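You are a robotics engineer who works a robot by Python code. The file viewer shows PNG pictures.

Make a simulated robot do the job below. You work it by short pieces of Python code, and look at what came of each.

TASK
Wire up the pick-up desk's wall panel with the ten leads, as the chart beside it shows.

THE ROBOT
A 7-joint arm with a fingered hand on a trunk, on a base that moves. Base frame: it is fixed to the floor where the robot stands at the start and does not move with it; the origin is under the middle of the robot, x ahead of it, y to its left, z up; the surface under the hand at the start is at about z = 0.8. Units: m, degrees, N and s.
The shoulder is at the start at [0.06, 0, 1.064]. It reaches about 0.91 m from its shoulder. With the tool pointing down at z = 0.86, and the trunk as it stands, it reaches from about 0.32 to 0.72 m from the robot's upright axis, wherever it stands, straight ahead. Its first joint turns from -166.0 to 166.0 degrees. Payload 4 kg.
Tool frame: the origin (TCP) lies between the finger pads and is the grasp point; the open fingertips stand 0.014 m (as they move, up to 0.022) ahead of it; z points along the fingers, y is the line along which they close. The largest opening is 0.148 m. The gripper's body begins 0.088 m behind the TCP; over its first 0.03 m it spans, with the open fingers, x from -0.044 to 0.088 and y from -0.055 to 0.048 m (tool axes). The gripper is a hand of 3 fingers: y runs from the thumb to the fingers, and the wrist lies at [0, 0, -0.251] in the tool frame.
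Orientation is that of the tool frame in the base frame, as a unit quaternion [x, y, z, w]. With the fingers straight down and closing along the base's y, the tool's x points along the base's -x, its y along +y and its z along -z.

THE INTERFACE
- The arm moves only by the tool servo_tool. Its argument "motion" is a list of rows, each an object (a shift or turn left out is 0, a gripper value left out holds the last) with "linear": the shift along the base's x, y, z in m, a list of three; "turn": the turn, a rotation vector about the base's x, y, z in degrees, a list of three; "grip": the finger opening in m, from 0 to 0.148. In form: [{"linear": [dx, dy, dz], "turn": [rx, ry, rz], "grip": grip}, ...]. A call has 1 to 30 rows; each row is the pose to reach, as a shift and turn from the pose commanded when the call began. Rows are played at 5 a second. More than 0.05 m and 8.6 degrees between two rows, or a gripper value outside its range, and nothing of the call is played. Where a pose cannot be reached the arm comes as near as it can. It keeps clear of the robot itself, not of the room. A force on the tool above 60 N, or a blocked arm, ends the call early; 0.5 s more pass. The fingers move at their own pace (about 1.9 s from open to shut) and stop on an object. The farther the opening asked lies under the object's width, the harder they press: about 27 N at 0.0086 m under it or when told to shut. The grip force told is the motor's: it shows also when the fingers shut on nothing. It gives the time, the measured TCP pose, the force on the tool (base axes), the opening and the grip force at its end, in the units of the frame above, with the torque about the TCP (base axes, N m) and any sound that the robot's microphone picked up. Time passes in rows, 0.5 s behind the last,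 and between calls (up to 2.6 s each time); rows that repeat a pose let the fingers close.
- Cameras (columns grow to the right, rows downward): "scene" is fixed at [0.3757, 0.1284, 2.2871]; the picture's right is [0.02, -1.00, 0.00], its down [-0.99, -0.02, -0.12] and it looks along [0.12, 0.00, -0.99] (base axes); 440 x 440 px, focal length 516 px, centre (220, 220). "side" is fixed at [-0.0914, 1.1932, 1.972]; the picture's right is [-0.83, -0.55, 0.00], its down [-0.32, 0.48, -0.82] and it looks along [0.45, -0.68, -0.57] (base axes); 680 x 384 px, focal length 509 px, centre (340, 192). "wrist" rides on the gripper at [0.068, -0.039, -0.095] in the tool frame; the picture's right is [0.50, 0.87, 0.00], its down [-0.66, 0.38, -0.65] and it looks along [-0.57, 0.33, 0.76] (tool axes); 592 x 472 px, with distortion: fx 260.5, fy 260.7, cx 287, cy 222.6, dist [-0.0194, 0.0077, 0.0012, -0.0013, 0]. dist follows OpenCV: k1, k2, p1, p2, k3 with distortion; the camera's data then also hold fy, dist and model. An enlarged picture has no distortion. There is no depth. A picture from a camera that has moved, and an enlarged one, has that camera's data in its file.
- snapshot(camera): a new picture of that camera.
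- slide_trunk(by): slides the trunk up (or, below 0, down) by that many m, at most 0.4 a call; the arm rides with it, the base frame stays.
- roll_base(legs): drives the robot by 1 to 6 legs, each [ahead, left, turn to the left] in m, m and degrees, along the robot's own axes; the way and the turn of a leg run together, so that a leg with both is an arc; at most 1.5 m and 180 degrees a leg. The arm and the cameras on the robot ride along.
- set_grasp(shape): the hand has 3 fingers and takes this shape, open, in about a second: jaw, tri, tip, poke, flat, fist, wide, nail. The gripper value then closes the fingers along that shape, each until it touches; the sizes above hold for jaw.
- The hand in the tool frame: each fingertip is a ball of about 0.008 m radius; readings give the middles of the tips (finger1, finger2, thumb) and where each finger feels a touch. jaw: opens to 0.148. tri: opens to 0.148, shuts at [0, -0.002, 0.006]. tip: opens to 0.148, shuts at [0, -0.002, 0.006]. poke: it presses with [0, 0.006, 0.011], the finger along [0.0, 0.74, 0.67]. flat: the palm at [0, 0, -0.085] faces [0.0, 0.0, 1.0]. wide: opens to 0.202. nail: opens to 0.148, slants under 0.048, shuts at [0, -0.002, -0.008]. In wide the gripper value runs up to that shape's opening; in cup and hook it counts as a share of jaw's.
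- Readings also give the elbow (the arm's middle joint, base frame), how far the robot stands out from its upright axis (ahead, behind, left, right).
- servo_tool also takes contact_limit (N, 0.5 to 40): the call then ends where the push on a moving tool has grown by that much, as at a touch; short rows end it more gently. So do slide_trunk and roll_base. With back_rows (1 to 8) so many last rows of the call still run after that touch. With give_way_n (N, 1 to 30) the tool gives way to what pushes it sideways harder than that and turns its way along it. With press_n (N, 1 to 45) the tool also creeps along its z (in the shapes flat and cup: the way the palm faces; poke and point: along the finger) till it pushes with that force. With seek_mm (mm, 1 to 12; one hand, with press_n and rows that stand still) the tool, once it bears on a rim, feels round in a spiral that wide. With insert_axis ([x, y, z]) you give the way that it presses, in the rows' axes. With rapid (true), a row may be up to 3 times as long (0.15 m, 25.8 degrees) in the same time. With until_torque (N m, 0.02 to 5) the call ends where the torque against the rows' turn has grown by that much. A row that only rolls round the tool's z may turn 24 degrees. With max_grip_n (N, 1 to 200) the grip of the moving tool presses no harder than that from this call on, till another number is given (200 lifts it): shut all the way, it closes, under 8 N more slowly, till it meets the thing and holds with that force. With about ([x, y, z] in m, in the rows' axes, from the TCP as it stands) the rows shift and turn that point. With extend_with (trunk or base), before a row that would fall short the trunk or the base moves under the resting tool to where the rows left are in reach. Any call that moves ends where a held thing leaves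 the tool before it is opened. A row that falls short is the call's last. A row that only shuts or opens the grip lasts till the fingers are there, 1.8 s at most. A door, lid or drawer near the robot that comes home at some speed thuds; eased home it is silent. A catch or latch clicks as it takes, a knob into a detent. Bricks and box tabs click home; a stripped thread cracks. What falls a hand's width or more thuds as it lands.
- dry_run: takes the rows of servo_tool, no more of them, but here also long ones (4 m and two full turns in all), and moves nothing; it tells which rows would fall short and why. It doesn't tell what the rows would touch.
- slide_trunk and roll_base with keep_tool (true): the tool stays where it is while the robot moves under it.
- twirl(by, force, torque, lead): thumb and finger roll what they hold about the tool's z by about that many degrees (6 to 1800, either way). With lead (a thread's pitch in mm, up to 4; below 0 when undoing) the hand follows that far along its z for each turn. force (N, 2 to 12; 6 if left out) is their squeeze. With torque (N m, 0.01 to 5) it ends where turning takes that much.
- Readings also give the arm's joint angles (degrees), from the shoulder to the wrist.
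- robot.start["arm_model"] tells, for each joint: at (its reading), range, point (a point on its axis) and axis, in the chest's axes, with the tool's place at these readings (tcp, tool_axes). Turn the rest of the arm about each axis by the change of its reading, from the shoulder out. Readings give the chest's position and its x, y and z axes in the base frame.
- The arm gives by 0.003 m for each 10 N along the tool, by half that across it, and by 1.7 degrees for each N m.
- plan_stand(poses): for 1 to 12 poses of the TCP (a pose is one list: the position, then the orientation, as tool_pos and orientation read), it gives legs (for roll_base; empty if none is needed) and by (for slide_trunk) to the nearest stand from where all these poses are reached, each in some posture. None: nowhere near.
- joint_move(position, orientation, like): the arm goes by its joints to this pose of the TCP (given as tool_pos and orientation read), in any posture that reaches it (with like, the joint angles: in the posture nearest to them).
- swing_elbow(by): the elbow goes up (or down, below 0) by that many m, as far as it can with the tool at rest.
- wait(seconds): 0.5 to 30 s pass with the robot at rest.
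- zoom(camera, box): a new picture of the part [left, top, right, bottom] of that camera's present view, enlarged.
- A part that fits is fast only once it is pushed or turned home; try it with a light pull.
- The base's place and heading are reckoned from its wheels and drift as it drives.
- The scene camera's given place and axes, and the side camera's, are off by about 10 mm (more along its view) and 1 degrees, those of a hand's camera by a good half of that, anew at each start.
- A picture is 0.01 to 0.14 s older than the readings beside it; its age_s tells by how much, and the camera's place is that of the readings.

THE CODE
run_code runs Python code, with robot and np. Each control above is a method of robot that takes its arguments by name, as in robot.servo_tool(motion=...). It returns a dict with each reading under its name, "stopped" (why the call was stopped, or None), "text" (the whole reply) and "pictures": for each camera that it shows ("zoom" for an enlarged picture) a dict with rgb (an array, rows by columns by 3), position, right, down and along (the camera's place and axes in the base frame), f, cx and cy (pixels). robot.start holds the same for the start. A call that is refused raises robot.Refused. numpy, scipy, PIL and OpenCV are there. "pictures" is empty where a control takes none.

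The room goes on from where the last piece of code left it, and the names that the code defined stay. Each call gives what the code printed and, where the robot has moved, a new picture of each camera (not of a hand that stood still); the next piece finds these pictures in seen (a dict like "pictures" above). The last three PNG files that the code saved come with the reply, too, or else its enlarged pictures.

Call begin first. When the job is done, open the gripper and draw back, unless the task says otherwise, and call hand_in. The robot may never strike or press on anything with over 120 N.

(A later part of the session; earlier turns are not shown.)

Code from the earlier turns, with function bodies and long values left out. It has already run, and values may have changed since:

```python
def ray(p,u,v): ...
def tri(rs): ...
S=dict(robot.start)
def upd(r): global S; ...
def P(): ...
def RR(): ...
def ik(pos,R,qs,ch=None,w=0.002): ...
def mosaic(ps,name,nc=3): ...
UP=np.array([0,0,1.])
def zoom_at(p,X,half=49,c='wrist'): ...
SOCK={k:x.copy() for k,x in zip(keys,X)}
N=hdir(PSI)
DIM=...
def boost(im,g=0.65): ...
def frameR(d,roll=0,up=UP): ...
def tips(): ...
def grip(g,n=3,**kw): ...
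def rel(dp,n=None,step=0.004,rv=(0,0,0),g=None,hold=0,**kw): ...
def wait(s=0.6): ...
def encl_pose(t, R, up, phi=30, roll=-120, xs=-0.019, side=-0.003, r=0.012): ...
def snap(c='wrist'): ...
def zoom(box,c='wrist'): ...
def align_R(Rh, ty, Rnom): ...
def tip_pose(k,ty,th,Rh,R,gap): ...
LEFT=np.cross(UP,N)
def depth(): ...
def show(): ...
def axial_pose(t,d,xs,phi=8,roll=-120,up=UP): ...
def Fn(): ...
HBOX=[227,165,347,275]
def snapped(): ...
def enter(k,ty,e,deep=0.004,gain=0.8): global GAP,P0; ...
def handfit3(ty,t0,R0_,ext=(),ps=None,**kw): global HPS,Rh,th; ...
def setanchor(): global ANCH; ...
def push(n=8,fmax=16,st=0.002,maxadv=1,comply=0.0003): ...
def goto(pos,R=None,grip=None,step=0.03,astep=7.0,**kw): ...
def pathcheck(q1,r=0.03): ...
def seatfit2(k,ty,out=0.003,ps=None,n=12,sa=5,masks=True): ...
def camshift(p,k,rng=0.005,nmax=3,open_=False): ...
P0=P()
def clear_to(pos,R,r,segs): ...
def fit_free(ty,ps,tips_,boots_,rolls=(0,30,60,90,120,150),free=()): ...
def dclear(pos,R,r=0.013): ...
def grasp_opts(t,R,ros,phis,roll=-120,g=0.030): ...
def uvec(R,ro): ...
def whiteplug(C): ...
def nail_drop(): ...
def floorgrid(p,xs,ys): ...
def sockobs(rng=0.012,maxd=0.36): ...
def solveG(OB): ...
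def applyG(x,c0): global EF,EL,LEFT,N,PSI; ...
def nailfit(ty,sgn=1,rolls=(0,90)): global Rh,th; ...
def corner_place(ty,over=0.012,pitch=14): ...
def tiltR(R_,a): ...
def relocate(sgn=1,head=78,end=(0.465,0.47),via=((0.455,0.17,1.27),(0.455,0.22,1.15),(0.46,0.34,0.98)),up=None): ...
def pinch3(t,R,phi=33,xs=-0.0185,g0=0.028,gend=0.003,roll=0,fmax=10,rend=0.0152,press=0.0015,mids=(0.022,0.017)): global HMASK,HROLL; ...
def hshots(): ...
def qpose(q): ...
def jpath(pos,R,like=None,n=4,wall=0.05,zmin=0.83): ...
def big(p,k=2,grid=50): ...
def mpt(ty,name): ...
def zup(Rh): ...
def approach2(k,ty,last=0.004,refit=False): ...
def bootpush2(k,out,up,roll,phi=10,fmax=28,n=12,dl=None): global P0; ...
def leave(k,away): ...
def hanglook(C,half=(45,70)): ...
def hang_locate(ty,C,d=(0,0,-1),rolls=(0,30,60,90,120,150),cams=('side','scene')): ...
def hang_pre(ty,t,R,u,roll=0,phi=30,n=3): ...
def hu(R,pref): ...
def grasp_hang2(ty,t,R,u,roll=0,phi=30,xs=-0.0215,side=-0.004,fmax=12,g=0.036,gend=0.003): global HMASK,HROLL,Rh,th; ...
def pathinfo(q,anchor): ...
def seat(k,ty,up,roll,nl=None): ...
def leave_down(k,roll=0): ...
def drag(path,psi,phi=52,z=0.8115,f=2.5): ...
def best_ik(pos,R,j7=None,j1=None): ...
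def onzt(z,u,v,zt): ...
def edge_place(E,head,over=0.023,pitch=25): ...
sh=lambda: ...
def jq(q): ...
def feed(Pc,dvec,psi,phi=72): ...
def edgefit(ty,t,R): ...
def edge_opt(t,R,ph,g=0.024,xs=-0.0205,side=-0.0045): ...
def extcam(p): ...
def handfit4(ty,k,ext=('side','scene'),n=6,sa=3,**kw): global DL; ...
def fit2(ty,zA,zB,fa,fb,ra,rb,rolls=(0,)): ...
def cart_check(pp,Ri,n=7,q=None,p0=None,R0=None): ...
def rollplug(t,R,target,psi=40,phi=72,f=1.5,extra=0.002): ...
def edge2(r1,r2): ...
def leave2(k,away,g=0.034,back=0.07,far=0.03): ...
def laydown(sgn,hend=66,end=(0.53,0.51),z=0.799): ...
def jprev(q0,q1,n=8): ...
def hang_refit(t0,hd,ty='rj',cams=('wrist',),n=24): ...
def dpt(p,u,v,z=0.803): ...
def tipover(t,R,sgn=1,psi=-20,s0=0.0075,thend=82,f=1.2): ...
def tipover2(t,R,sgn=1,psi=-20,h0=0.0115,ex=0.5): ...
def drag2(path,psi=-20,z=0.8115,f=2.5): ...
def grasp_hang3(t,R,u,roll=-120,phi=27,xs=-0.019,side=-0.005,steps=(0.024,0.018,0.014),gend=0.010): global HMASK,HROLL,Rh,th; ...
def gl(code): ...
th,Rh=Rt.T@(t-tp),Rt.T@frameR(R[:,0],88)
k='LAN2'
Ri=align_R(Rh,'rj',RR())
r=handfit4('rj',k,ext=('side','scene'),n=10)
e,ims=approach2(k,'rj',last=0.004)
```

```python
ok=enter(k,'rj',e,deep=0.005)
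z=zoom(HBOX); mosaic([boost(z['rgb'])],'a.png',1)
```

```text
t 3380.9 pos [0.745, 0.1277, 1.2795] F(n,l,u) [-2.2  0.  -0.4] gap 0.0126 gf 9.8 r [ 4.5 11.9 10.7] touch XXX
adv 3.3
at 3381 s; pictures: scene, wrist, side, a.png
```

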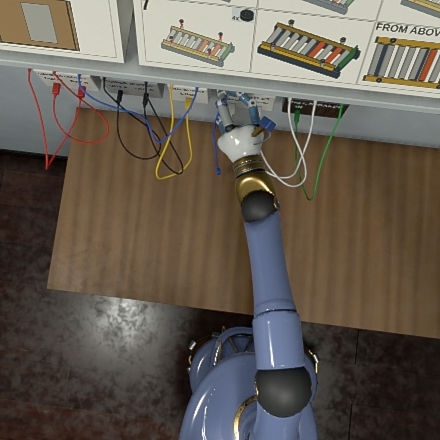

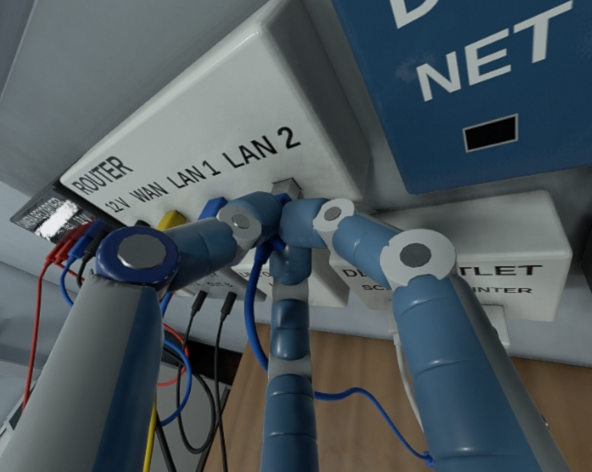

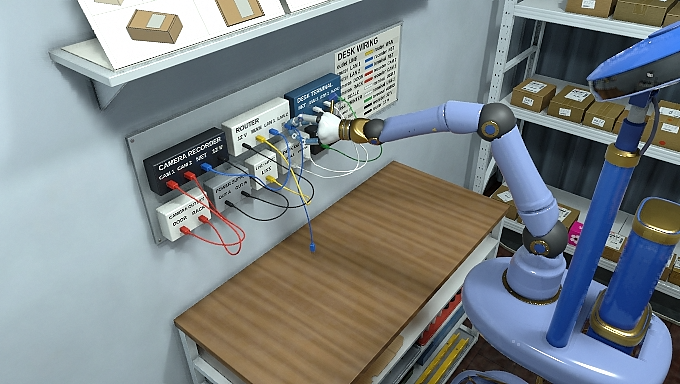

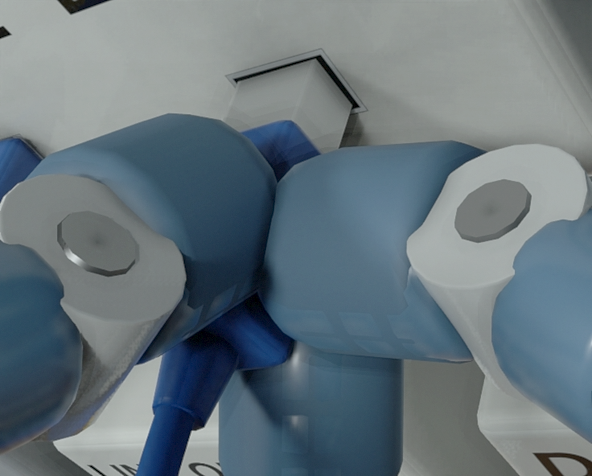

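```python
got=push(8,fmax=8.0,maxadv=0.0135); print(got)
rel(-N*0.003,step=0.0015,hold=1); wait(0.5); show()
grip(0.026,3,max_grip_n=200); show()
rel(-N*0.008,step=0.003); grip(0.032,2); wait(0.5); show()
gp,gR=axial_pose(SOCK[k],N,-0.042,17,-120,-LEFT)
goto(gp,gR,step=0.004,astep=3,contact_limit=3); wait(0.6); show(); print(S['joint angles'])
t,R,ims=seatfit2(k,'rj',out=0.004); mosaic(ims,'a.png',2)
```

```text
adv 5.9 [-4.  -0.8 -0.1] gap 0.0127  
    adv 9.1 [-2.9 -0.6  0.4] gap 0.0127  
    adv 8.8 [-5.8 -0.8 -0.6] gap 0.0128  
    adv 10.3 [-6.7 -0.7 -0.6] gap 0.0125  
    adv 10.7 [-8.7 -1.2  0.2] gap 0.0126  
False
t 3388.2 pos [0.7522, 0.1273, 1.2786] F(n,l,u) [-5.4 -0.6 -0.8] gap 0.0125 gf 10.2 r [ 4.5 11.5 10.7] touch XXX
t 3390.4 pos [0.7521, 0.1274, 1.2783] F(n,l,u) [-0.2 -0.3 -0. ] gap 0.0274 gf 0.0 r [22.  21.1 20.6] touch ---
t 3392.6 pos [0.7463, 0.128, 1.2791] F(n,l,u) [ 0.3 -0.  -0.1] gap 0.0325 gf 0.0 r [23.8 23.9 24.5] touch ---
  near joint limit [-38.3  27.9 -34.6  94.2 163.8  31.1  -0.6]
t 3394.7 pos [0.7321, 0.1377, 1.28] F(n,l,u) [-0.  -0.2  0.1] gap 0.0325 gf 0.0 r [23.8 23.9 24.5] touch ---
[-38.4, 28.0, -34.6, 94.2, 164.3, 31.2, -1.0]
cam [-0.4  0.8  0.5] ['LAN2', 'TNET'] 0.84
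LAN2: out 5.3 mm, ypr [ 0.2  0.7 -2.1], score 0.40 [array([0. , 0.2]), array([-0., -0.])]
LAN2: out 5.3 mm, ypr [ 0.2  0.7 -2.1], score 0.39 [array([0. , 0.2]), array([-0., -0.])]
at 3395 s; pictures: scene, wrist, side, a.png
```

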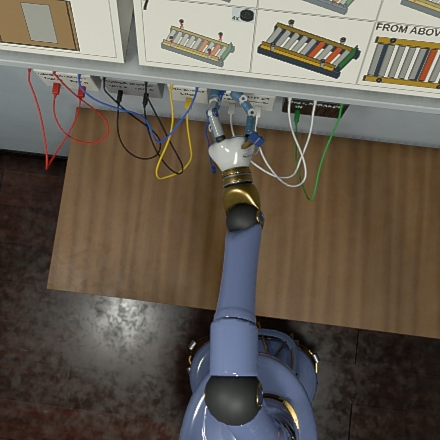

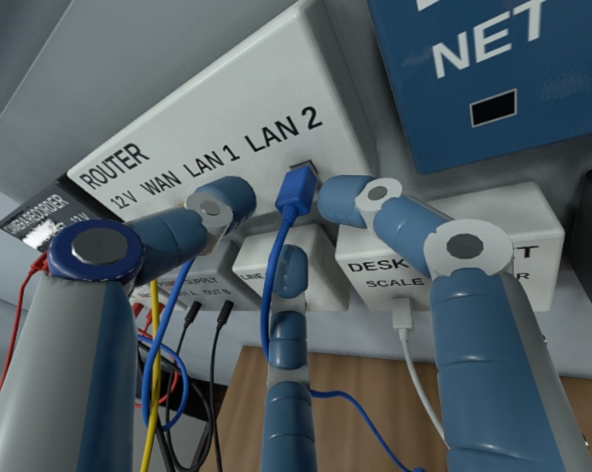

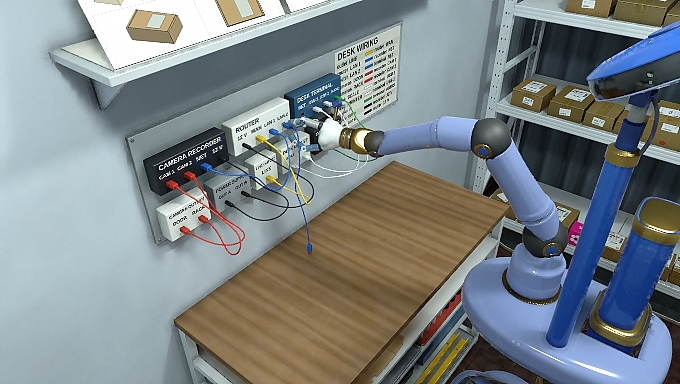

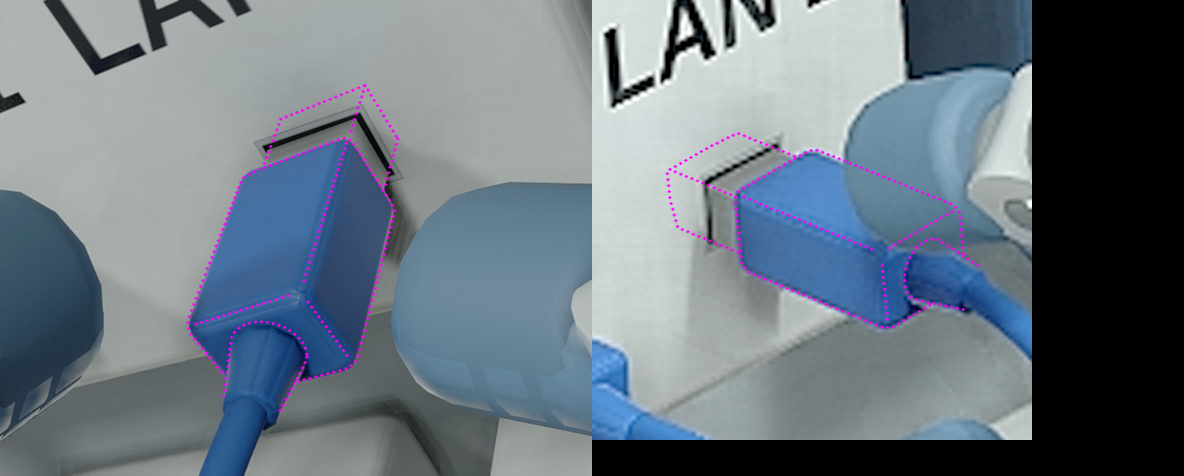

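```python
rel(-N*0.004,step=0.002)
r=upd(robot.slide_trunk(by=-0.10,keep_tool=True,contact_limit=4)); wait(0.5); show(); print(S['joint angles'],S['chest position'])
gp,gR=axial_pose(SOCK[k],N,-0.042,15,-120,-LEFT)
goto(gp,gR,step=0.003,astep=2,contact_limit=3); wait(0.6); show(); print(S['joint angles'])
t,R,ims=seatfit2(k,'rj',out=0.005); mosaic(ims,'a.png',2)
```

```text
t 3405.4 pos [0.7292, 0.1383, 1.2794] F(n,l,u) [ 0.  -0.5  0. ] gap 0.0326 gf 0.1 r [23.8 23.9 24.5] touch ---
[-34.5, 21.6, -29.2, 83.6, 149.4, 16.5, 9.9] [-0.0472, 0.0516, 1.0118]
t 3406.7 pos [0.7311, 0.1388, 1.279] F(n,l,u) [0.1 0.1 0.1] gap 0.0326 gf 0.1 r [23.8 23.9 24.5] touch ---
[-37.3, 22.5, -32.3, 82.9, 153.4, 14.9, 7.5]
cam [-0.9  0.2  0.2] ['LAN2', 'TNET'] 0.85
LAN2: out 5.3 mm, ypr [-0.6  0.9 -2. ], score 0.41 [array([0.1, 0.1]), array([-0., -0.])]
LAN2: out 2.3 mm, ypr [-1.4  2.1 -0.9], score 0.40 [array([ 0.3, -1.8]), array([0.1, 0.2])]
at 3407 s; pictures: scene, wrist, side, a.png
```

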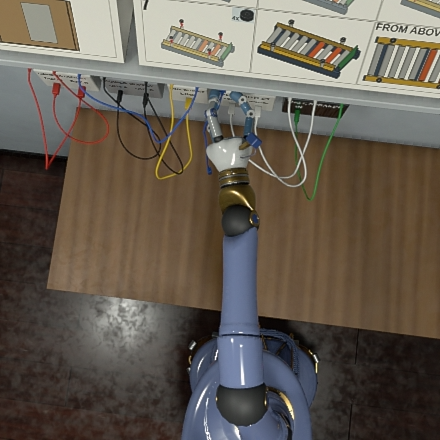

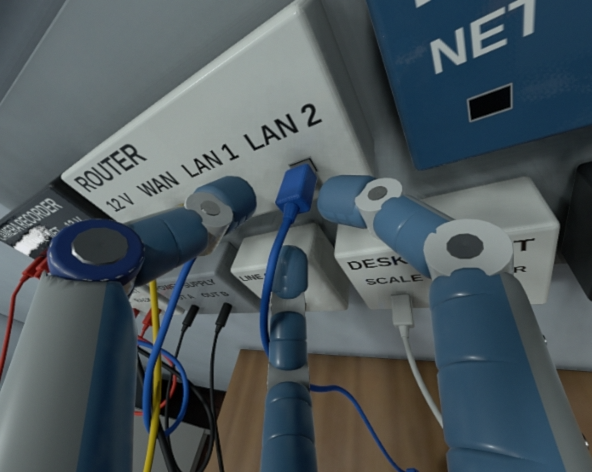

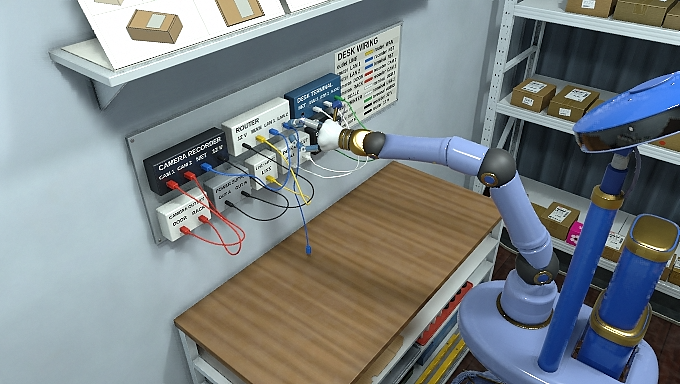

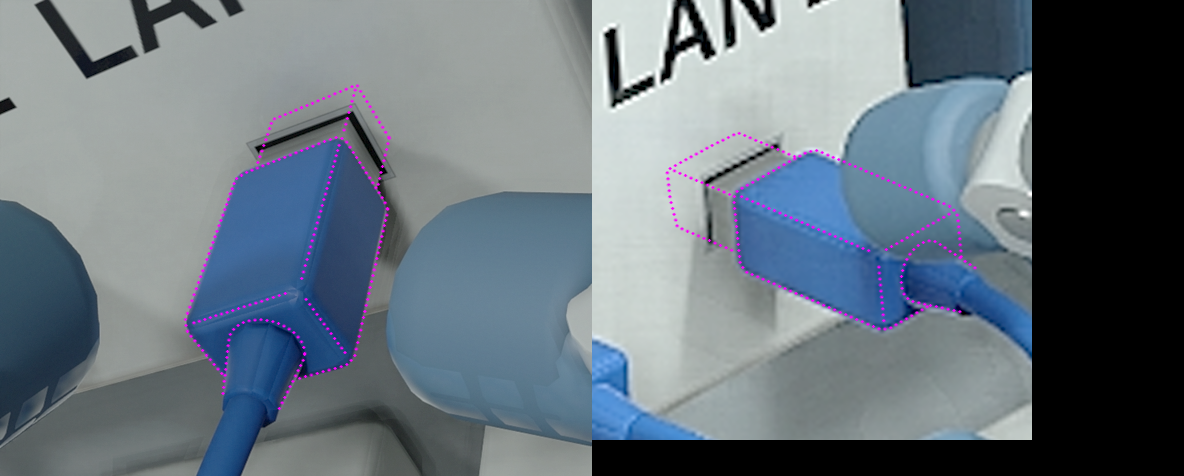

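```python
got=bootpush2(k,0.0062,-LEFT,-120,phi=14); print(got); show()
```

```text
t 3415.8 pos [0.7351, 0.1368, 1.2795] F(n,l,u) [-0.6 -1.5 -0.2] gap 0.0111 gf 5.1 r [10.2 10.  10.9] touch XXX
    adv 0.1 [-2.3 -1.   0.3] gap 0.0111  
    adv 0.8 [-6.8 -0.5 -0.3] gap 0.0113  
    adv 2.5 [-9.5 -0.3 -0.1] gap 0.0117  
    adv 2.6 [-13.8  -0.7  -0.2] gap 0.0119  
    adv 3.0 [-15.9  -0.4   0.3] gap 0.0119  
    adv 2.9 [-21.1  -1.2   0.1] gap 0.0128  
    adv 3.3 [-23.4  -1.6  -0.2] gap 0.0128  
    adv 3.6 [-28.1  -2.3   0.1] gap 0.0132  
False
t 3425.4 pos [0.7387, 0.1365, 1.2815] F(n,l,u) [-28.1  -2.3   0.1] gap 0.0132 gf 5.1 r [ 7.3 11.3 12.1] touch XXX
at 3425 s; pictures: scene, wrist, side, 4592_zoom.png, 4593_zoom.png
```

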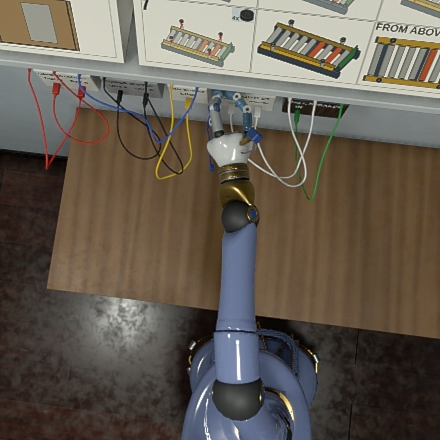

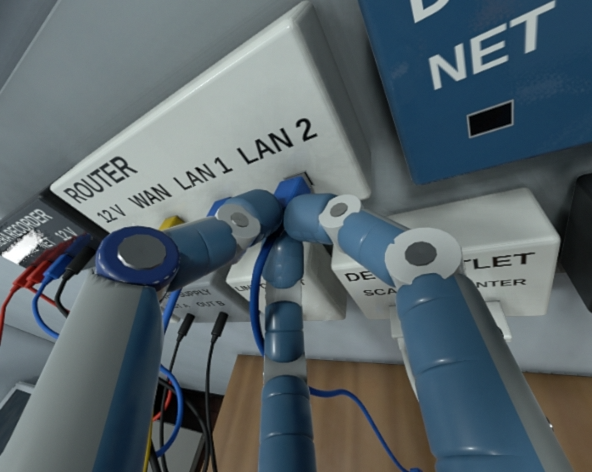

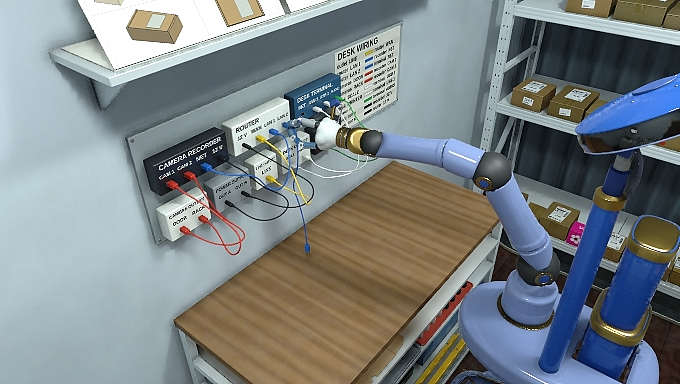

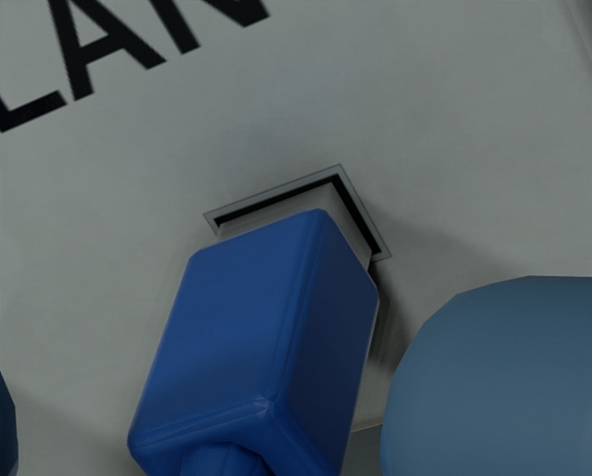

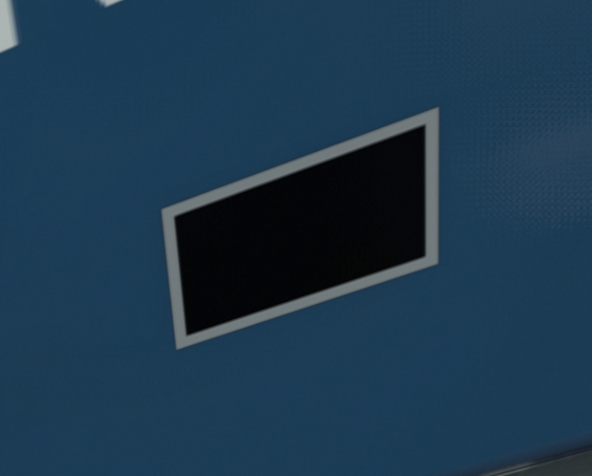

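```python
z1=boost(zoom_at(snap(),SOCK[k]-N*0.014,62)['rgb']); z2=zoom_at(snap('side'),SOCK[k]-N*0.02,57,'side'); print(S['text'][:1200])
rel(-N*0.012,step=0.002,hold=1); wait(0.5); show()
grip(0.032,4,max_grip_n=200); rel(-N*0.003,step=0.002); wait(0.5); show()
t,R,ims=seatfit2(k,'rj',out=0.004); mosaic([z1,z2]+ims,'a.png',2)
```

```text
time: 3425.4
tool_pos: [0.7387, 0.1365, 1.2815]
orientation: [0.635, -0.316, 0.59, -0.386]
contact_force: [-28.5, 2.0, 0.2]
mean force: [-28.11, 1.53, 0.06]
torque: [-0.06, 0.17, 0.2]
finger_gap: 0.0132
gripper_force: 5.1
shape: jaw
fingertips: [[0.0069, 0.0024, 0.0034], [-0.0105, 0.0041, 0.0029], [0.0004, -0.0121, 0.0053]]
touch: [[0.0027, 0.0016, 0.0082], [-0.011, -0.0004, 0.0109], [-0.0017, -0.0056, 0.006]]
joint angles: [-37.7, 25.2, -34.8, 79.2, 147.4, 13.8, 15.7]
elbow: [0.1694, 0.1162, 1.301]
joints allow a turn about the tool's z of: [180.0, -290.0]
trunk travel left (down, up): [-0.445, 0.145]
robot x, y, heading: [-0.046, 0.0529, -6.4]
stands out: [0.788, 0.349, 0.325, 0.322]
chest position: [-0.0495, 0.0525, 1.0105]
chest axes: [[0.9938, -0.1108, 0.0032], [0.1108, 0.9938, 0.0], [-0.0032, 0.0004, 1.0]]
t 3427.6 pos [0.7369, 0.136, 1.2806] F(n,l,u) [-4.8  0.  -0.1] gap 0.0114 gf 4.3 r [ 8.3 11.2 12.1] touch XXX
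t 3431.2 pos [0.7368, 0.1358, 1.2818] F(n,l,u) [ 0.1 -0.2  0. ] gap 0.0315 gf 0.1 r [23.2 24.1 24.2] touch ---
cam [-0.3  0.8 -0.6] ['LAN2', 'TNET'] 0.78
LAN2: out 4.1 mm, ypr [-5.  -0.5 -1.2], score 0.40 [array([ 0.2, -0. ]), array([-0.,  0.])]
LAN2: out 4.1 mm, ypr [-5.  -0.5 -1.2], score 0.39 [array([ 0.2, -0. ]), array([-0.,  0.])]
at 3431 s; pictures: scene, wrist, side, a.png
```

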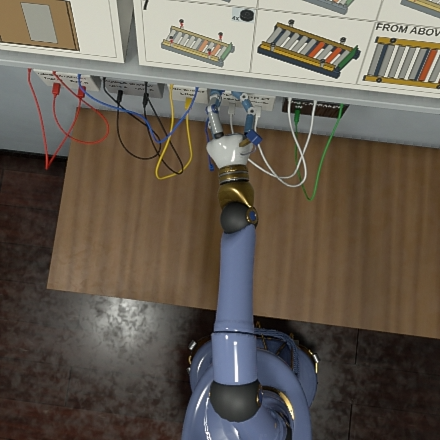

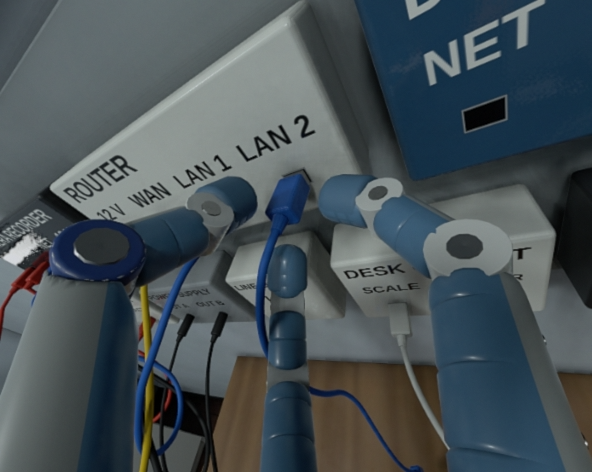

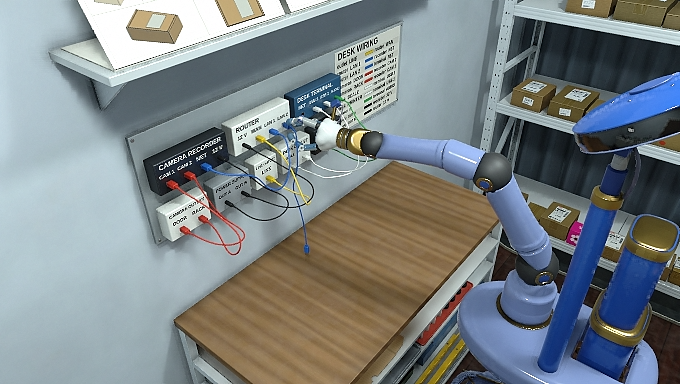

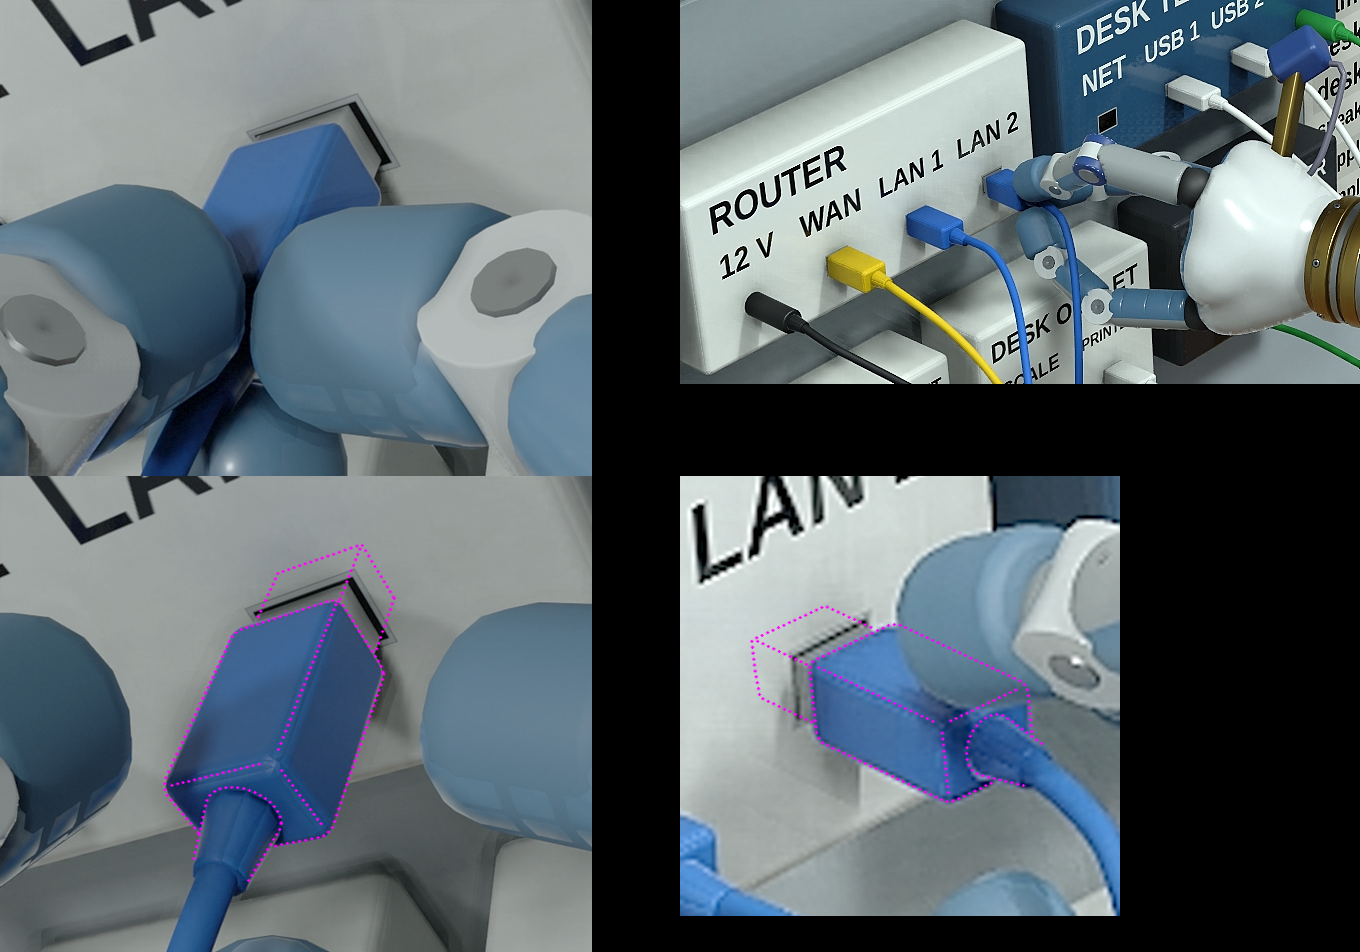

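```python
def bootpush3(k,out,up,roll,phi=10,fmax=23,n=12,off=np.zeros(3)):
    global P0
    dl=camshift(snap(),k)[0]; t=SOCK[k]-N*out-dl+off
    gp,gR=axial_pose(t,N,-0.0335,phi,roll,up)
    goto(gp,gR,step=0.002,astep=2,contact_limit=4); wait(0.6)
    if np.linalg.norm(P()-gp)>0.001: goto(gp,gR); wait(0.5)
    grip(0.016,2); grip(0.008,2,max_grip_n=8); grip(0,4,max_grip_n=8); wait(0.6); show(); P0=P()
    im=boost(zoom_at(snap(),SOCK[k]-N*0.014,62)['rgb']); got=False
    for i in range(n):
        F=np.array(S.get('mean force',[0,0,0])); lat=F-N*(F@N); lat=np.clip(lat*0.0005,-0.0008,0.0008)
        rel(N*0.002+lat,step=0.001,hold=2,contact_limit=12); F=np.array(S.get('mean force',S['contact_force']))
        print('   ',depth(),np.round([F@N,F@LEFT,F[2]],1),'gap',S['finger_gap'],'SNAP' if snapped() else '',(S['stopped'] or '')[:50])
        if got and Fn()>14: break
        if snapped(): got=True
        if Fn()>fmax or (P()-P0)@N>out+0.010: break
    return got,im
got,im=bootpush3(k,0.0045,-LEFT,-120,phi=12,off=-LEFT*0.0025); print(got,S['joint angles'])
mosaic([im,boost(zoom_at(snap(),SOCK[k]-N*0.014,62)['rgb'])],'a.png',2)
```

```text
t 3440.7 pos [0.735, 0.1357, 1.2795] F(n,l,u) [-1.7  0.3  0.1] gap 0.0061 gf 5.9 r [ 5.1  9.8 10.8] touch -XX
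    adv 0.3 [-4.9 -0.2  0.3] gap 0.0061  
    adv 0.7 [-9.4 -0.4  0.2] gap 0.0064  
    adv 1.1 [-14.3  -0.2  -0.4] gap 0.0061  
    adv 3.1 [-13.8  -1.1   0.1] gap 0.0065  
    adv 4.4 [-14.1  -0.9  -0.3] gap 0.0066 SNAP 
    adv 4.6 [-18.8  -1.3  -0. ] gap 0.0066  
True [-46.6, 28.1, -47.4, 79.7, 148.3, 14.0, 21.5]
at 3448 s; pictures: scene, wrist, side, a.png
```

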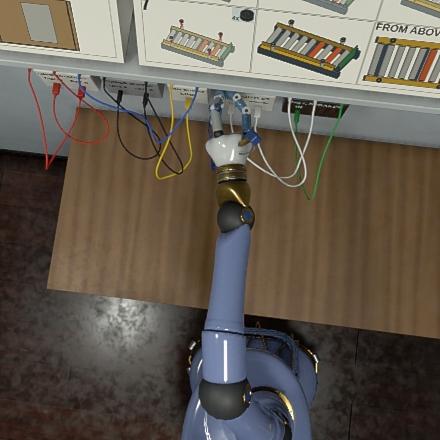

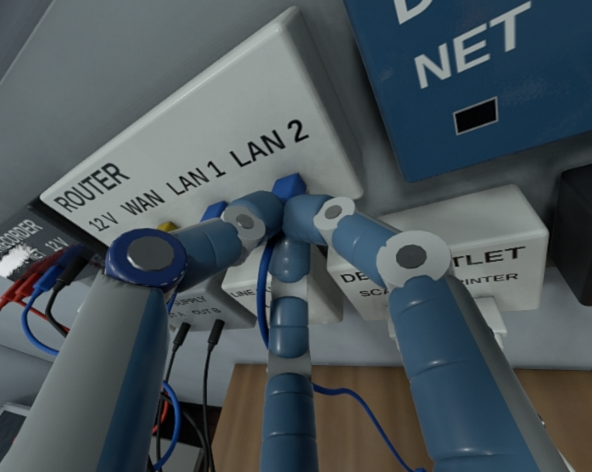

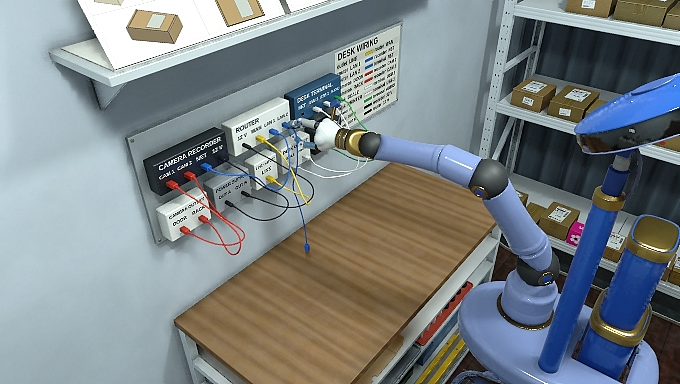

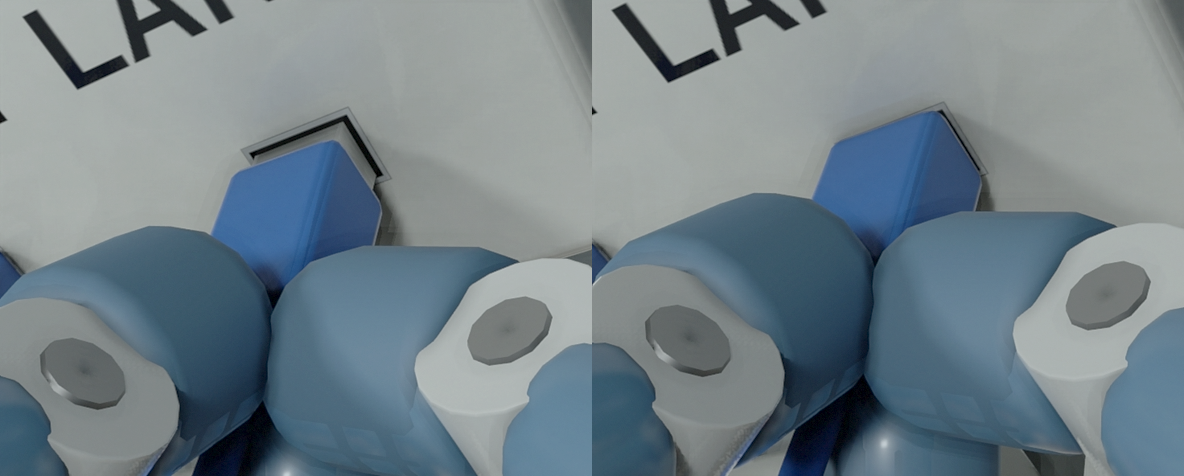

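```python
leave2('LAN2',-LEFT,g=0.032,far=0.015)
rel(-N*0.13+UP*0.02,step=0.015,contact_limit=4); wait(2); show(); print(S['joint angles'])
za=zoom([255,205,355,280],'side'); zb=zoom([180,120,250,190],'scene')
mosaic([za,zb],'a.png',2)
```

```text
t 3451.4 pos [0.7384, 0.1334, 1.2786] F(n,l,u) [ 0.2 -0.3  0.2] gap 0.031 gf 0.0 r [24.5 24.1 24.8] touch ---
t 3459.2 pos [0.6372, 0.0895, 1.279] F(n,l,u) [-0.1 -0.1 -0. ] gap 0.0311 gf 0.0 r [24.5 24.1 24.8] touch ---
clear
t 3467.8 pos [0.5093, 0.1085, 1.2996] F(n,l,u) [-0.1  0.   0.1] gap 0.0311 gf 0.0 r [24.5 24.1 24.8] touch ---
[-109.5, 45.5, -130.6, 122.3, 121.6, 41.0, 61.7]
at 3468 s; pictures: scene, wrist, side, a.png
```

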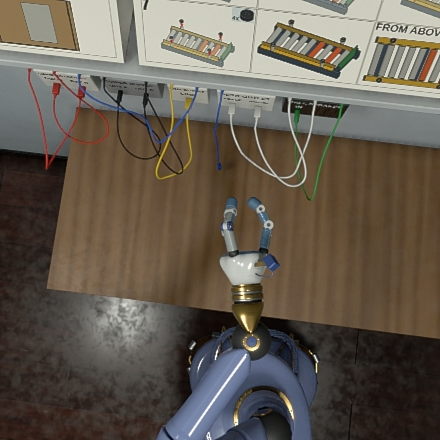

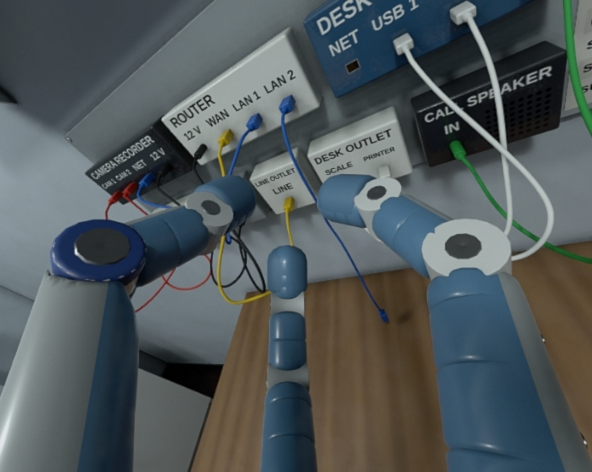

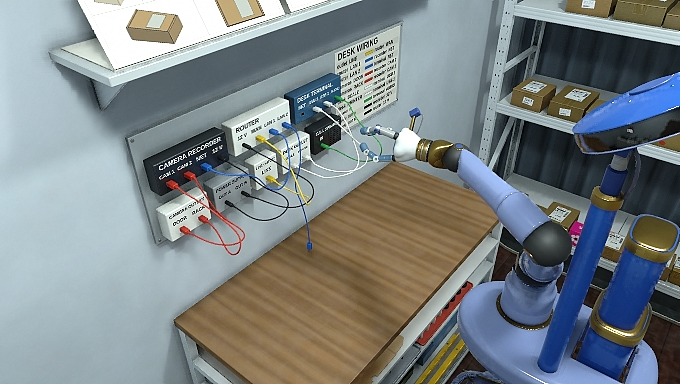

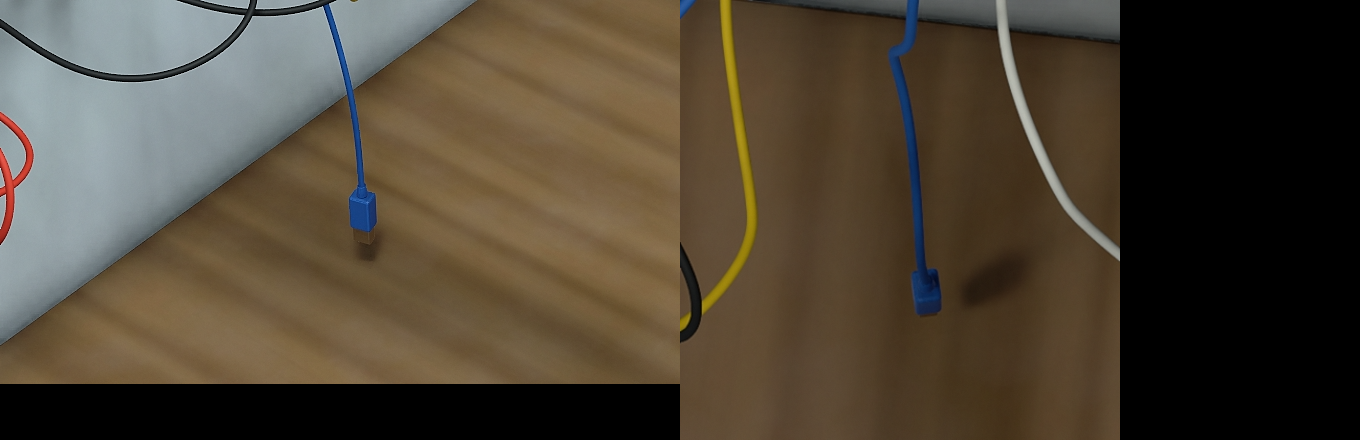

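```python
C,er=tri([ray(za,363,210),ray(zb,927-680,290)]); print(C,er)
t,R,ims=hang_locate('rj',C,cams=('side','scene')); print(R.round(2)); mosaic(ims,'a.png',2)
print(S['elbow'],S['chest position'])
```

```text
[0.6939 0.1536 0.8585] [np.float64(6.0695206825569415e-05), np.float64(6.069520682558076e-05)]
hang [0.6941 0.1537 0.8458] [ 0.024 -0.017 -1.   ] wide normal heading [(0.45, 100), (0.4, 95), (0.4, 90), (0.39, -170)] [array([-0.1, -0.6])]
[[ 0.02 -0.98 -0.19]
 [-0.02 -0.19  0.98]
 [-1.   -0.02 -0.02]]
[-0.0102, 0.2669, 1.2638] [-0.0462, 0.0528, 1.0082]
at 3468 s; pictures: a.png
```

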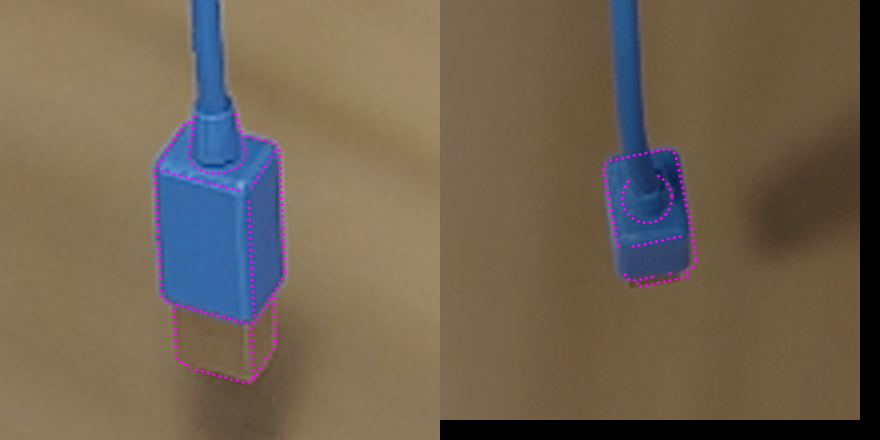

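```python
r=upd(robot.slide_trunk(by=0.10)); print(P(),S['joint angles'],S['chest position'])
u=R[:,1].copy()
if u@N>0: u=-u
u[2]=0; u/=np.linalg.norm(u)
gp,gR=encl_pose(t,frameR(-UP,0,up=u),u,27,-120,xs=-0.019,side=-0.004)
qg,e_,a_=ik(gp,gR,[-15,55,0,80,0,25,-130]); print(gp,qg.round(0),e_)
mid=np.array([0.47,0.14,0.93]); qm,e_,a_=ik(mid,gR,qg); print(qm.round(0),e_)
qa=np.array(S['joint angles']); jprev(qa,qm,10); print(pathcheck(qm))
```

```text
[0.5082 0.1087 1.3985] [-109.1, 45.9, -130.6, 122.4, 121.7, 41.4, 62.0] [-0.0463, 0.052, 1.1089]
[0.6906 0.153  0.8665] [ -15.   56.   -0.   74.    3.   24. -125.] 8.998251908426498e-07
[ -21.   21.   -2.  128.    4.    4. -123.] 6.774317935945043e-06
[-109.   46. -131.  122.  122.   41.   62.] tcp [0.509 0.109 1.398] cam [0.417 0.062 1.466] w [0.259 0.091 1.398]
[ -99.   43. -116.  123.  109.   37.   41.] tcp [0.543 0.081 1.269] cam [0.478 0.081 1.373] w [0.305 0.085 1.348]
[ -89.   40. -102.  124.   96.   33.   21.] tcp [0.544 0.055 1.155] cam [0.508 0.098 1.264] w [0.338 0.076 1.297]
[-80.  38. -88. 124.  82.  29.   0.] tcp [0.524 0.037 1.063] cam [0.5   0.113 1.157] w [0.359 0.069 1.248]
[-70.  35. -74. 125.  69.  25. -20.] tcp [0.498 0.029 0.994] cam [0.462 0.12  1.069] w [0.37  0.066 1.207]
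[-60.  32. -59. 125.  56.  21. -41.] tcp [0.474 0.033 0.947] cam [0.409 0.116 1.01 ] w [0.374 0.069 1.174]
[-50.  29. -45. 126.  43.  17. -61.] tcp [0.46  0.047 0.919] cam [0.366 0.099 0.98 ] w [0.374 0.077 1.153]
[-40.  26. -31. 127.  30.  13. -82.] tcp [0.455 0.07  0.907] cam [0.349 0.075 0.97 ] w [0.37  0.088 1.143]
[ -30.   24.  -17.  127.   17.    8. -102.] tcp [0.46  0.101 0.911] cam [0.365 0.056 0.975] w [0.365 0.103 1.144]
[ -21.   21.   -2.  128.    4.    4. -123.] tcp [0.47 0.14 0.93] cam [0.406 0.059 0.997] w [0.358 0.119 1.154]
(0.193, 0.884)
at 3470 s; pictures: scene, wrist, side
```

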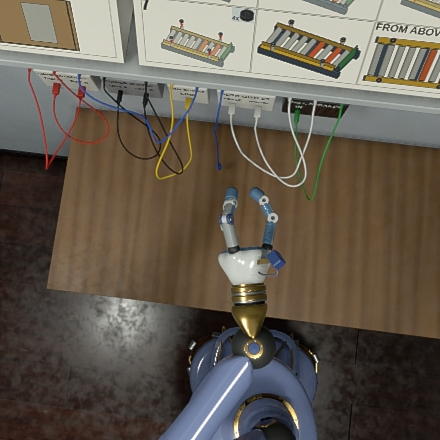

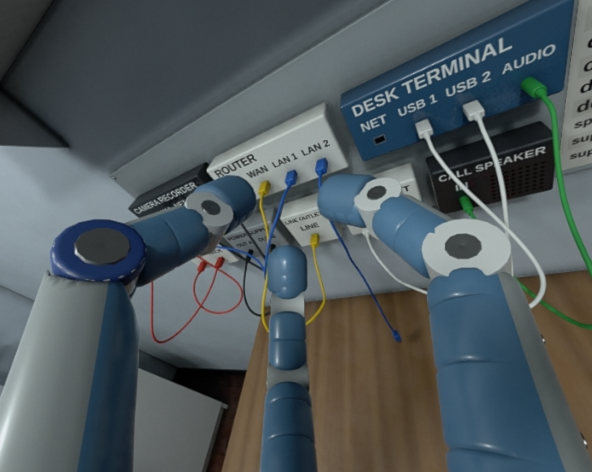

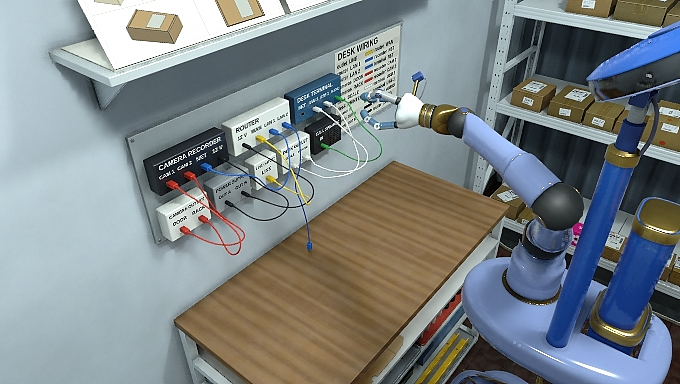

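```python
qi=qa+(qm-qa)*0.25; pi_,Ri_=qpose(qi); pi_=pi_-N*0.05+LEFT*0.05; qi,e_,a_=ik(pi_,Ri_,qi); print(pi_,qi.round(0)); jprev(qa,qi,3); jprev(qi,qm,5)
jpath(pi_,Ri_,like=qi,n=2); jpath(mid,gR,like=qm,n=4)
goto(gp+u*0.12+UP*0.01,gR,step=0.015,grip=0.036,contact_limit=4); show()
goto(gp+u*0.033,gR,step=0.008,contact_limit=3); wait(1.0); show(); print(S['joint angles'])
t,R,ims=hang_refit(t,100,cams=('wrist','side'),n=10); mosaic(ims,'a.png',2)
```

```text
[0.4976 0.1059 1.1295] [-102.   47. -107.  130.   88.   33.   27.]
[-109.   46. -131.  122.  122.   41.   62.] tcp [0.509 0.109 1.398] cam [0.417 0.062 1.466] w [0.259 0.091 1.398]
[-106.   46. -119.  126.  105.   37.   45.] tcp [0.521 0.114 1.254] cam [0.459 0.115 1.361] w [0.286 0.112 1.342]
[-102.   47. -107.  130.   88.   33.   27.] tcp [0.498 0.106 1.129] cam [0.467 0.159 1.236] w [0.301 0.13  1.284]
[-102.   47. -107.  130.   88.   33.   27.] tcp [0.498 0.106 1.129] cam [0.467 0.159 1.236] w [0.301 0.13  1.284]
[-82.  40. -81. 129.  67.  25. -10.] tcp [0.467 0.053 0.987] cam [0.437 0.149 1.058] w [0.345 0.106 1.2  ]
[-61.  34. -55. 129.  46.  18. -48.] tcp [0.436 0.049 0.911] cam [0.356 0.12  0.972] w [0.359 0.097 1.145]
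[-41.  27. -29. 128.  25.  11. -85.] tcp [0.438 0.083 0.892] cam [0.336 0.074 0.96 ] w [0.361 0.104 1.13 ]
[ -21.   21.   -2.  128.    4.    4. -123.] tcp [0.47 0.14 0.93] cam [0.406 0.059 0.997] w [0.358 0.119 1.154]
jpath [-102.8, 45.6, -106.5, 129.8, 88.7, 31.2, 26.0] 0.229 1.098
jpath [-20.3, 21.2, -2.0, 127.8, -1.8, 4.2, -116.9] 0.243 0.872
t 3481.8 pos [0.5712, 0.1303, 0.8768] F(n,l,u) [ 0.4 -0.5  0.1] gap 0.0347 gf 0.0 r [26.3 25.8 26.4] touch ---
t 3486.7 pos [0.6588, 0.1477, 0.8664] F(n,l,u) [-0.1 -0.1  0.2] gap 0.0347 gf 0.2 r [26.3 25.8 26.4] touch ---
[-13.7, 51.5, 1.8, 83.2, -0.3, 18.7, -122.6]
hang [0.6938 0.1542 0.8466] [-0.011  0.013 -1.   ] [(0.41, 103), (0.41, 103), (0.41, 103), (0.41, 103)]
at 3487 s; pictures: scene, wrist, side, a.png
```

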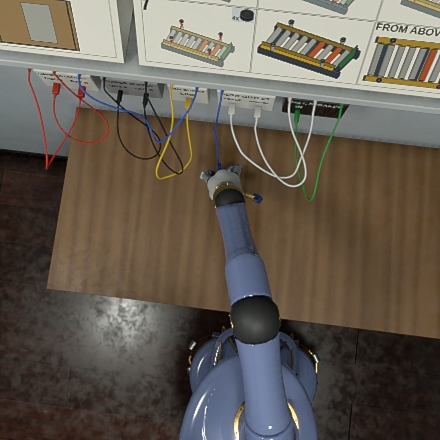

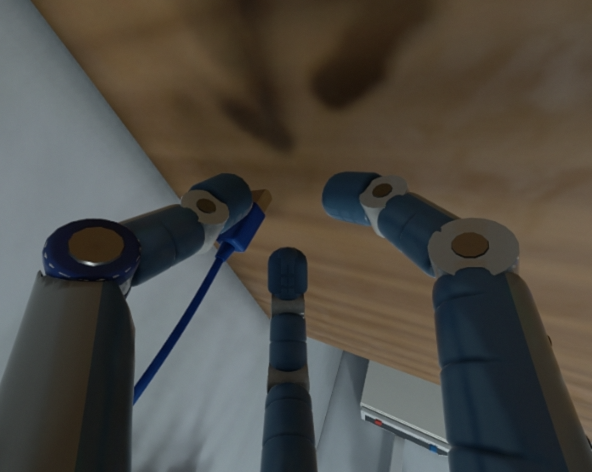

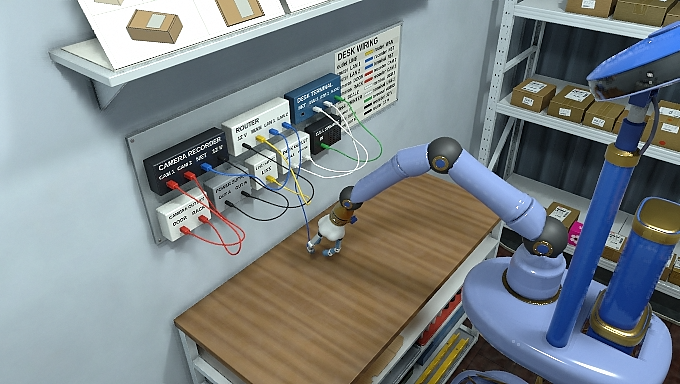

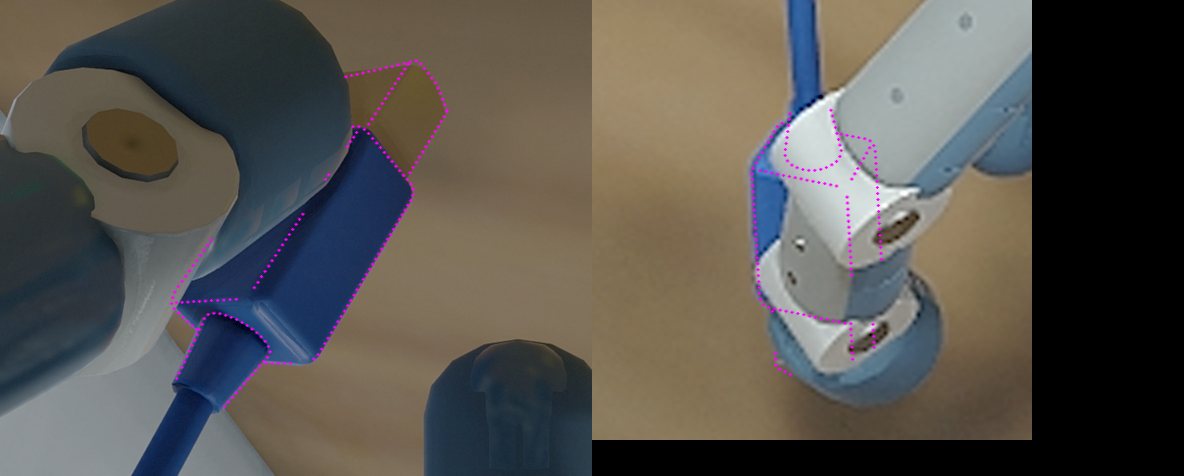

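```python
u=R[:,1].copy()
if u@N>0: u=-u
gp,gR,ims=grasp_hang3(t,R,u)
r=handfit3('rj',th,Rh,ext=('side',),n=10,sa=5,st=0.0015); mosaic(ims+r,'a.png',3)
```

```text
front(fwd,left,up) [20.16 -2.55  5.25] yaw,tilt,roll [ 0.  26.9 90.3]
t 3493.1 pos [0.6913, 0.153, 0.8665] F(n,l,u) [-0.1  0.1  0.1] gap 0.0239 gf 0.1 r [19.7 20.9 20.6] touch ---
t 3494.9 pos [0.6913, 0.153, 0.8665] F(n,l,u) [-0.3  0.6  0. ] gap 0.0158 gf 1.0 r [13.4 14.3 16.2] touch ---
t 3496.6 pos [0.6913, 0.153, 0.8666] F(n,l,u) [0.1 0.2 0.4] gap 0.0131 gf 0.6 r [12.6 14.3 14.8] touch -XX
t 3498.8 pos [0.6913, 0.153, 0.8665] F(n,l,u) [ 0.1 -0.  -0.1] gap 0.0131 gf 7.7 r [ 9.4 12.1 14.1] touch XXX
t 3502.8 pos [0.6913, 0.153, 0.8665] F(n,l,u) [-0.1  0.1  0.1] gap 0.0133 gf 7.7 r [ 9.4 12.1 13.1] touch XXX
    front(fwd,left,up) [21.97  0.03  0.28] yaw,tilt,roll [ 2.3 21.4 92.9] 0.43 [array([ 0.4, -0.1])]
    front(fwd,left,up) [22.   -0.12  0.3 ] yaw,tilt,roll [  4.   23.1 105.3] 0.41 [array([-0.5,  0. ])]
    front(fwd,left,up) [20.64 -4.62  0.24] yaw,tilt,roll [-9.6 20.2 88. ] 0.34 [array([0.2, 1. ])]
at 3503 s; pictures: scene, wrist, side, a.png
```

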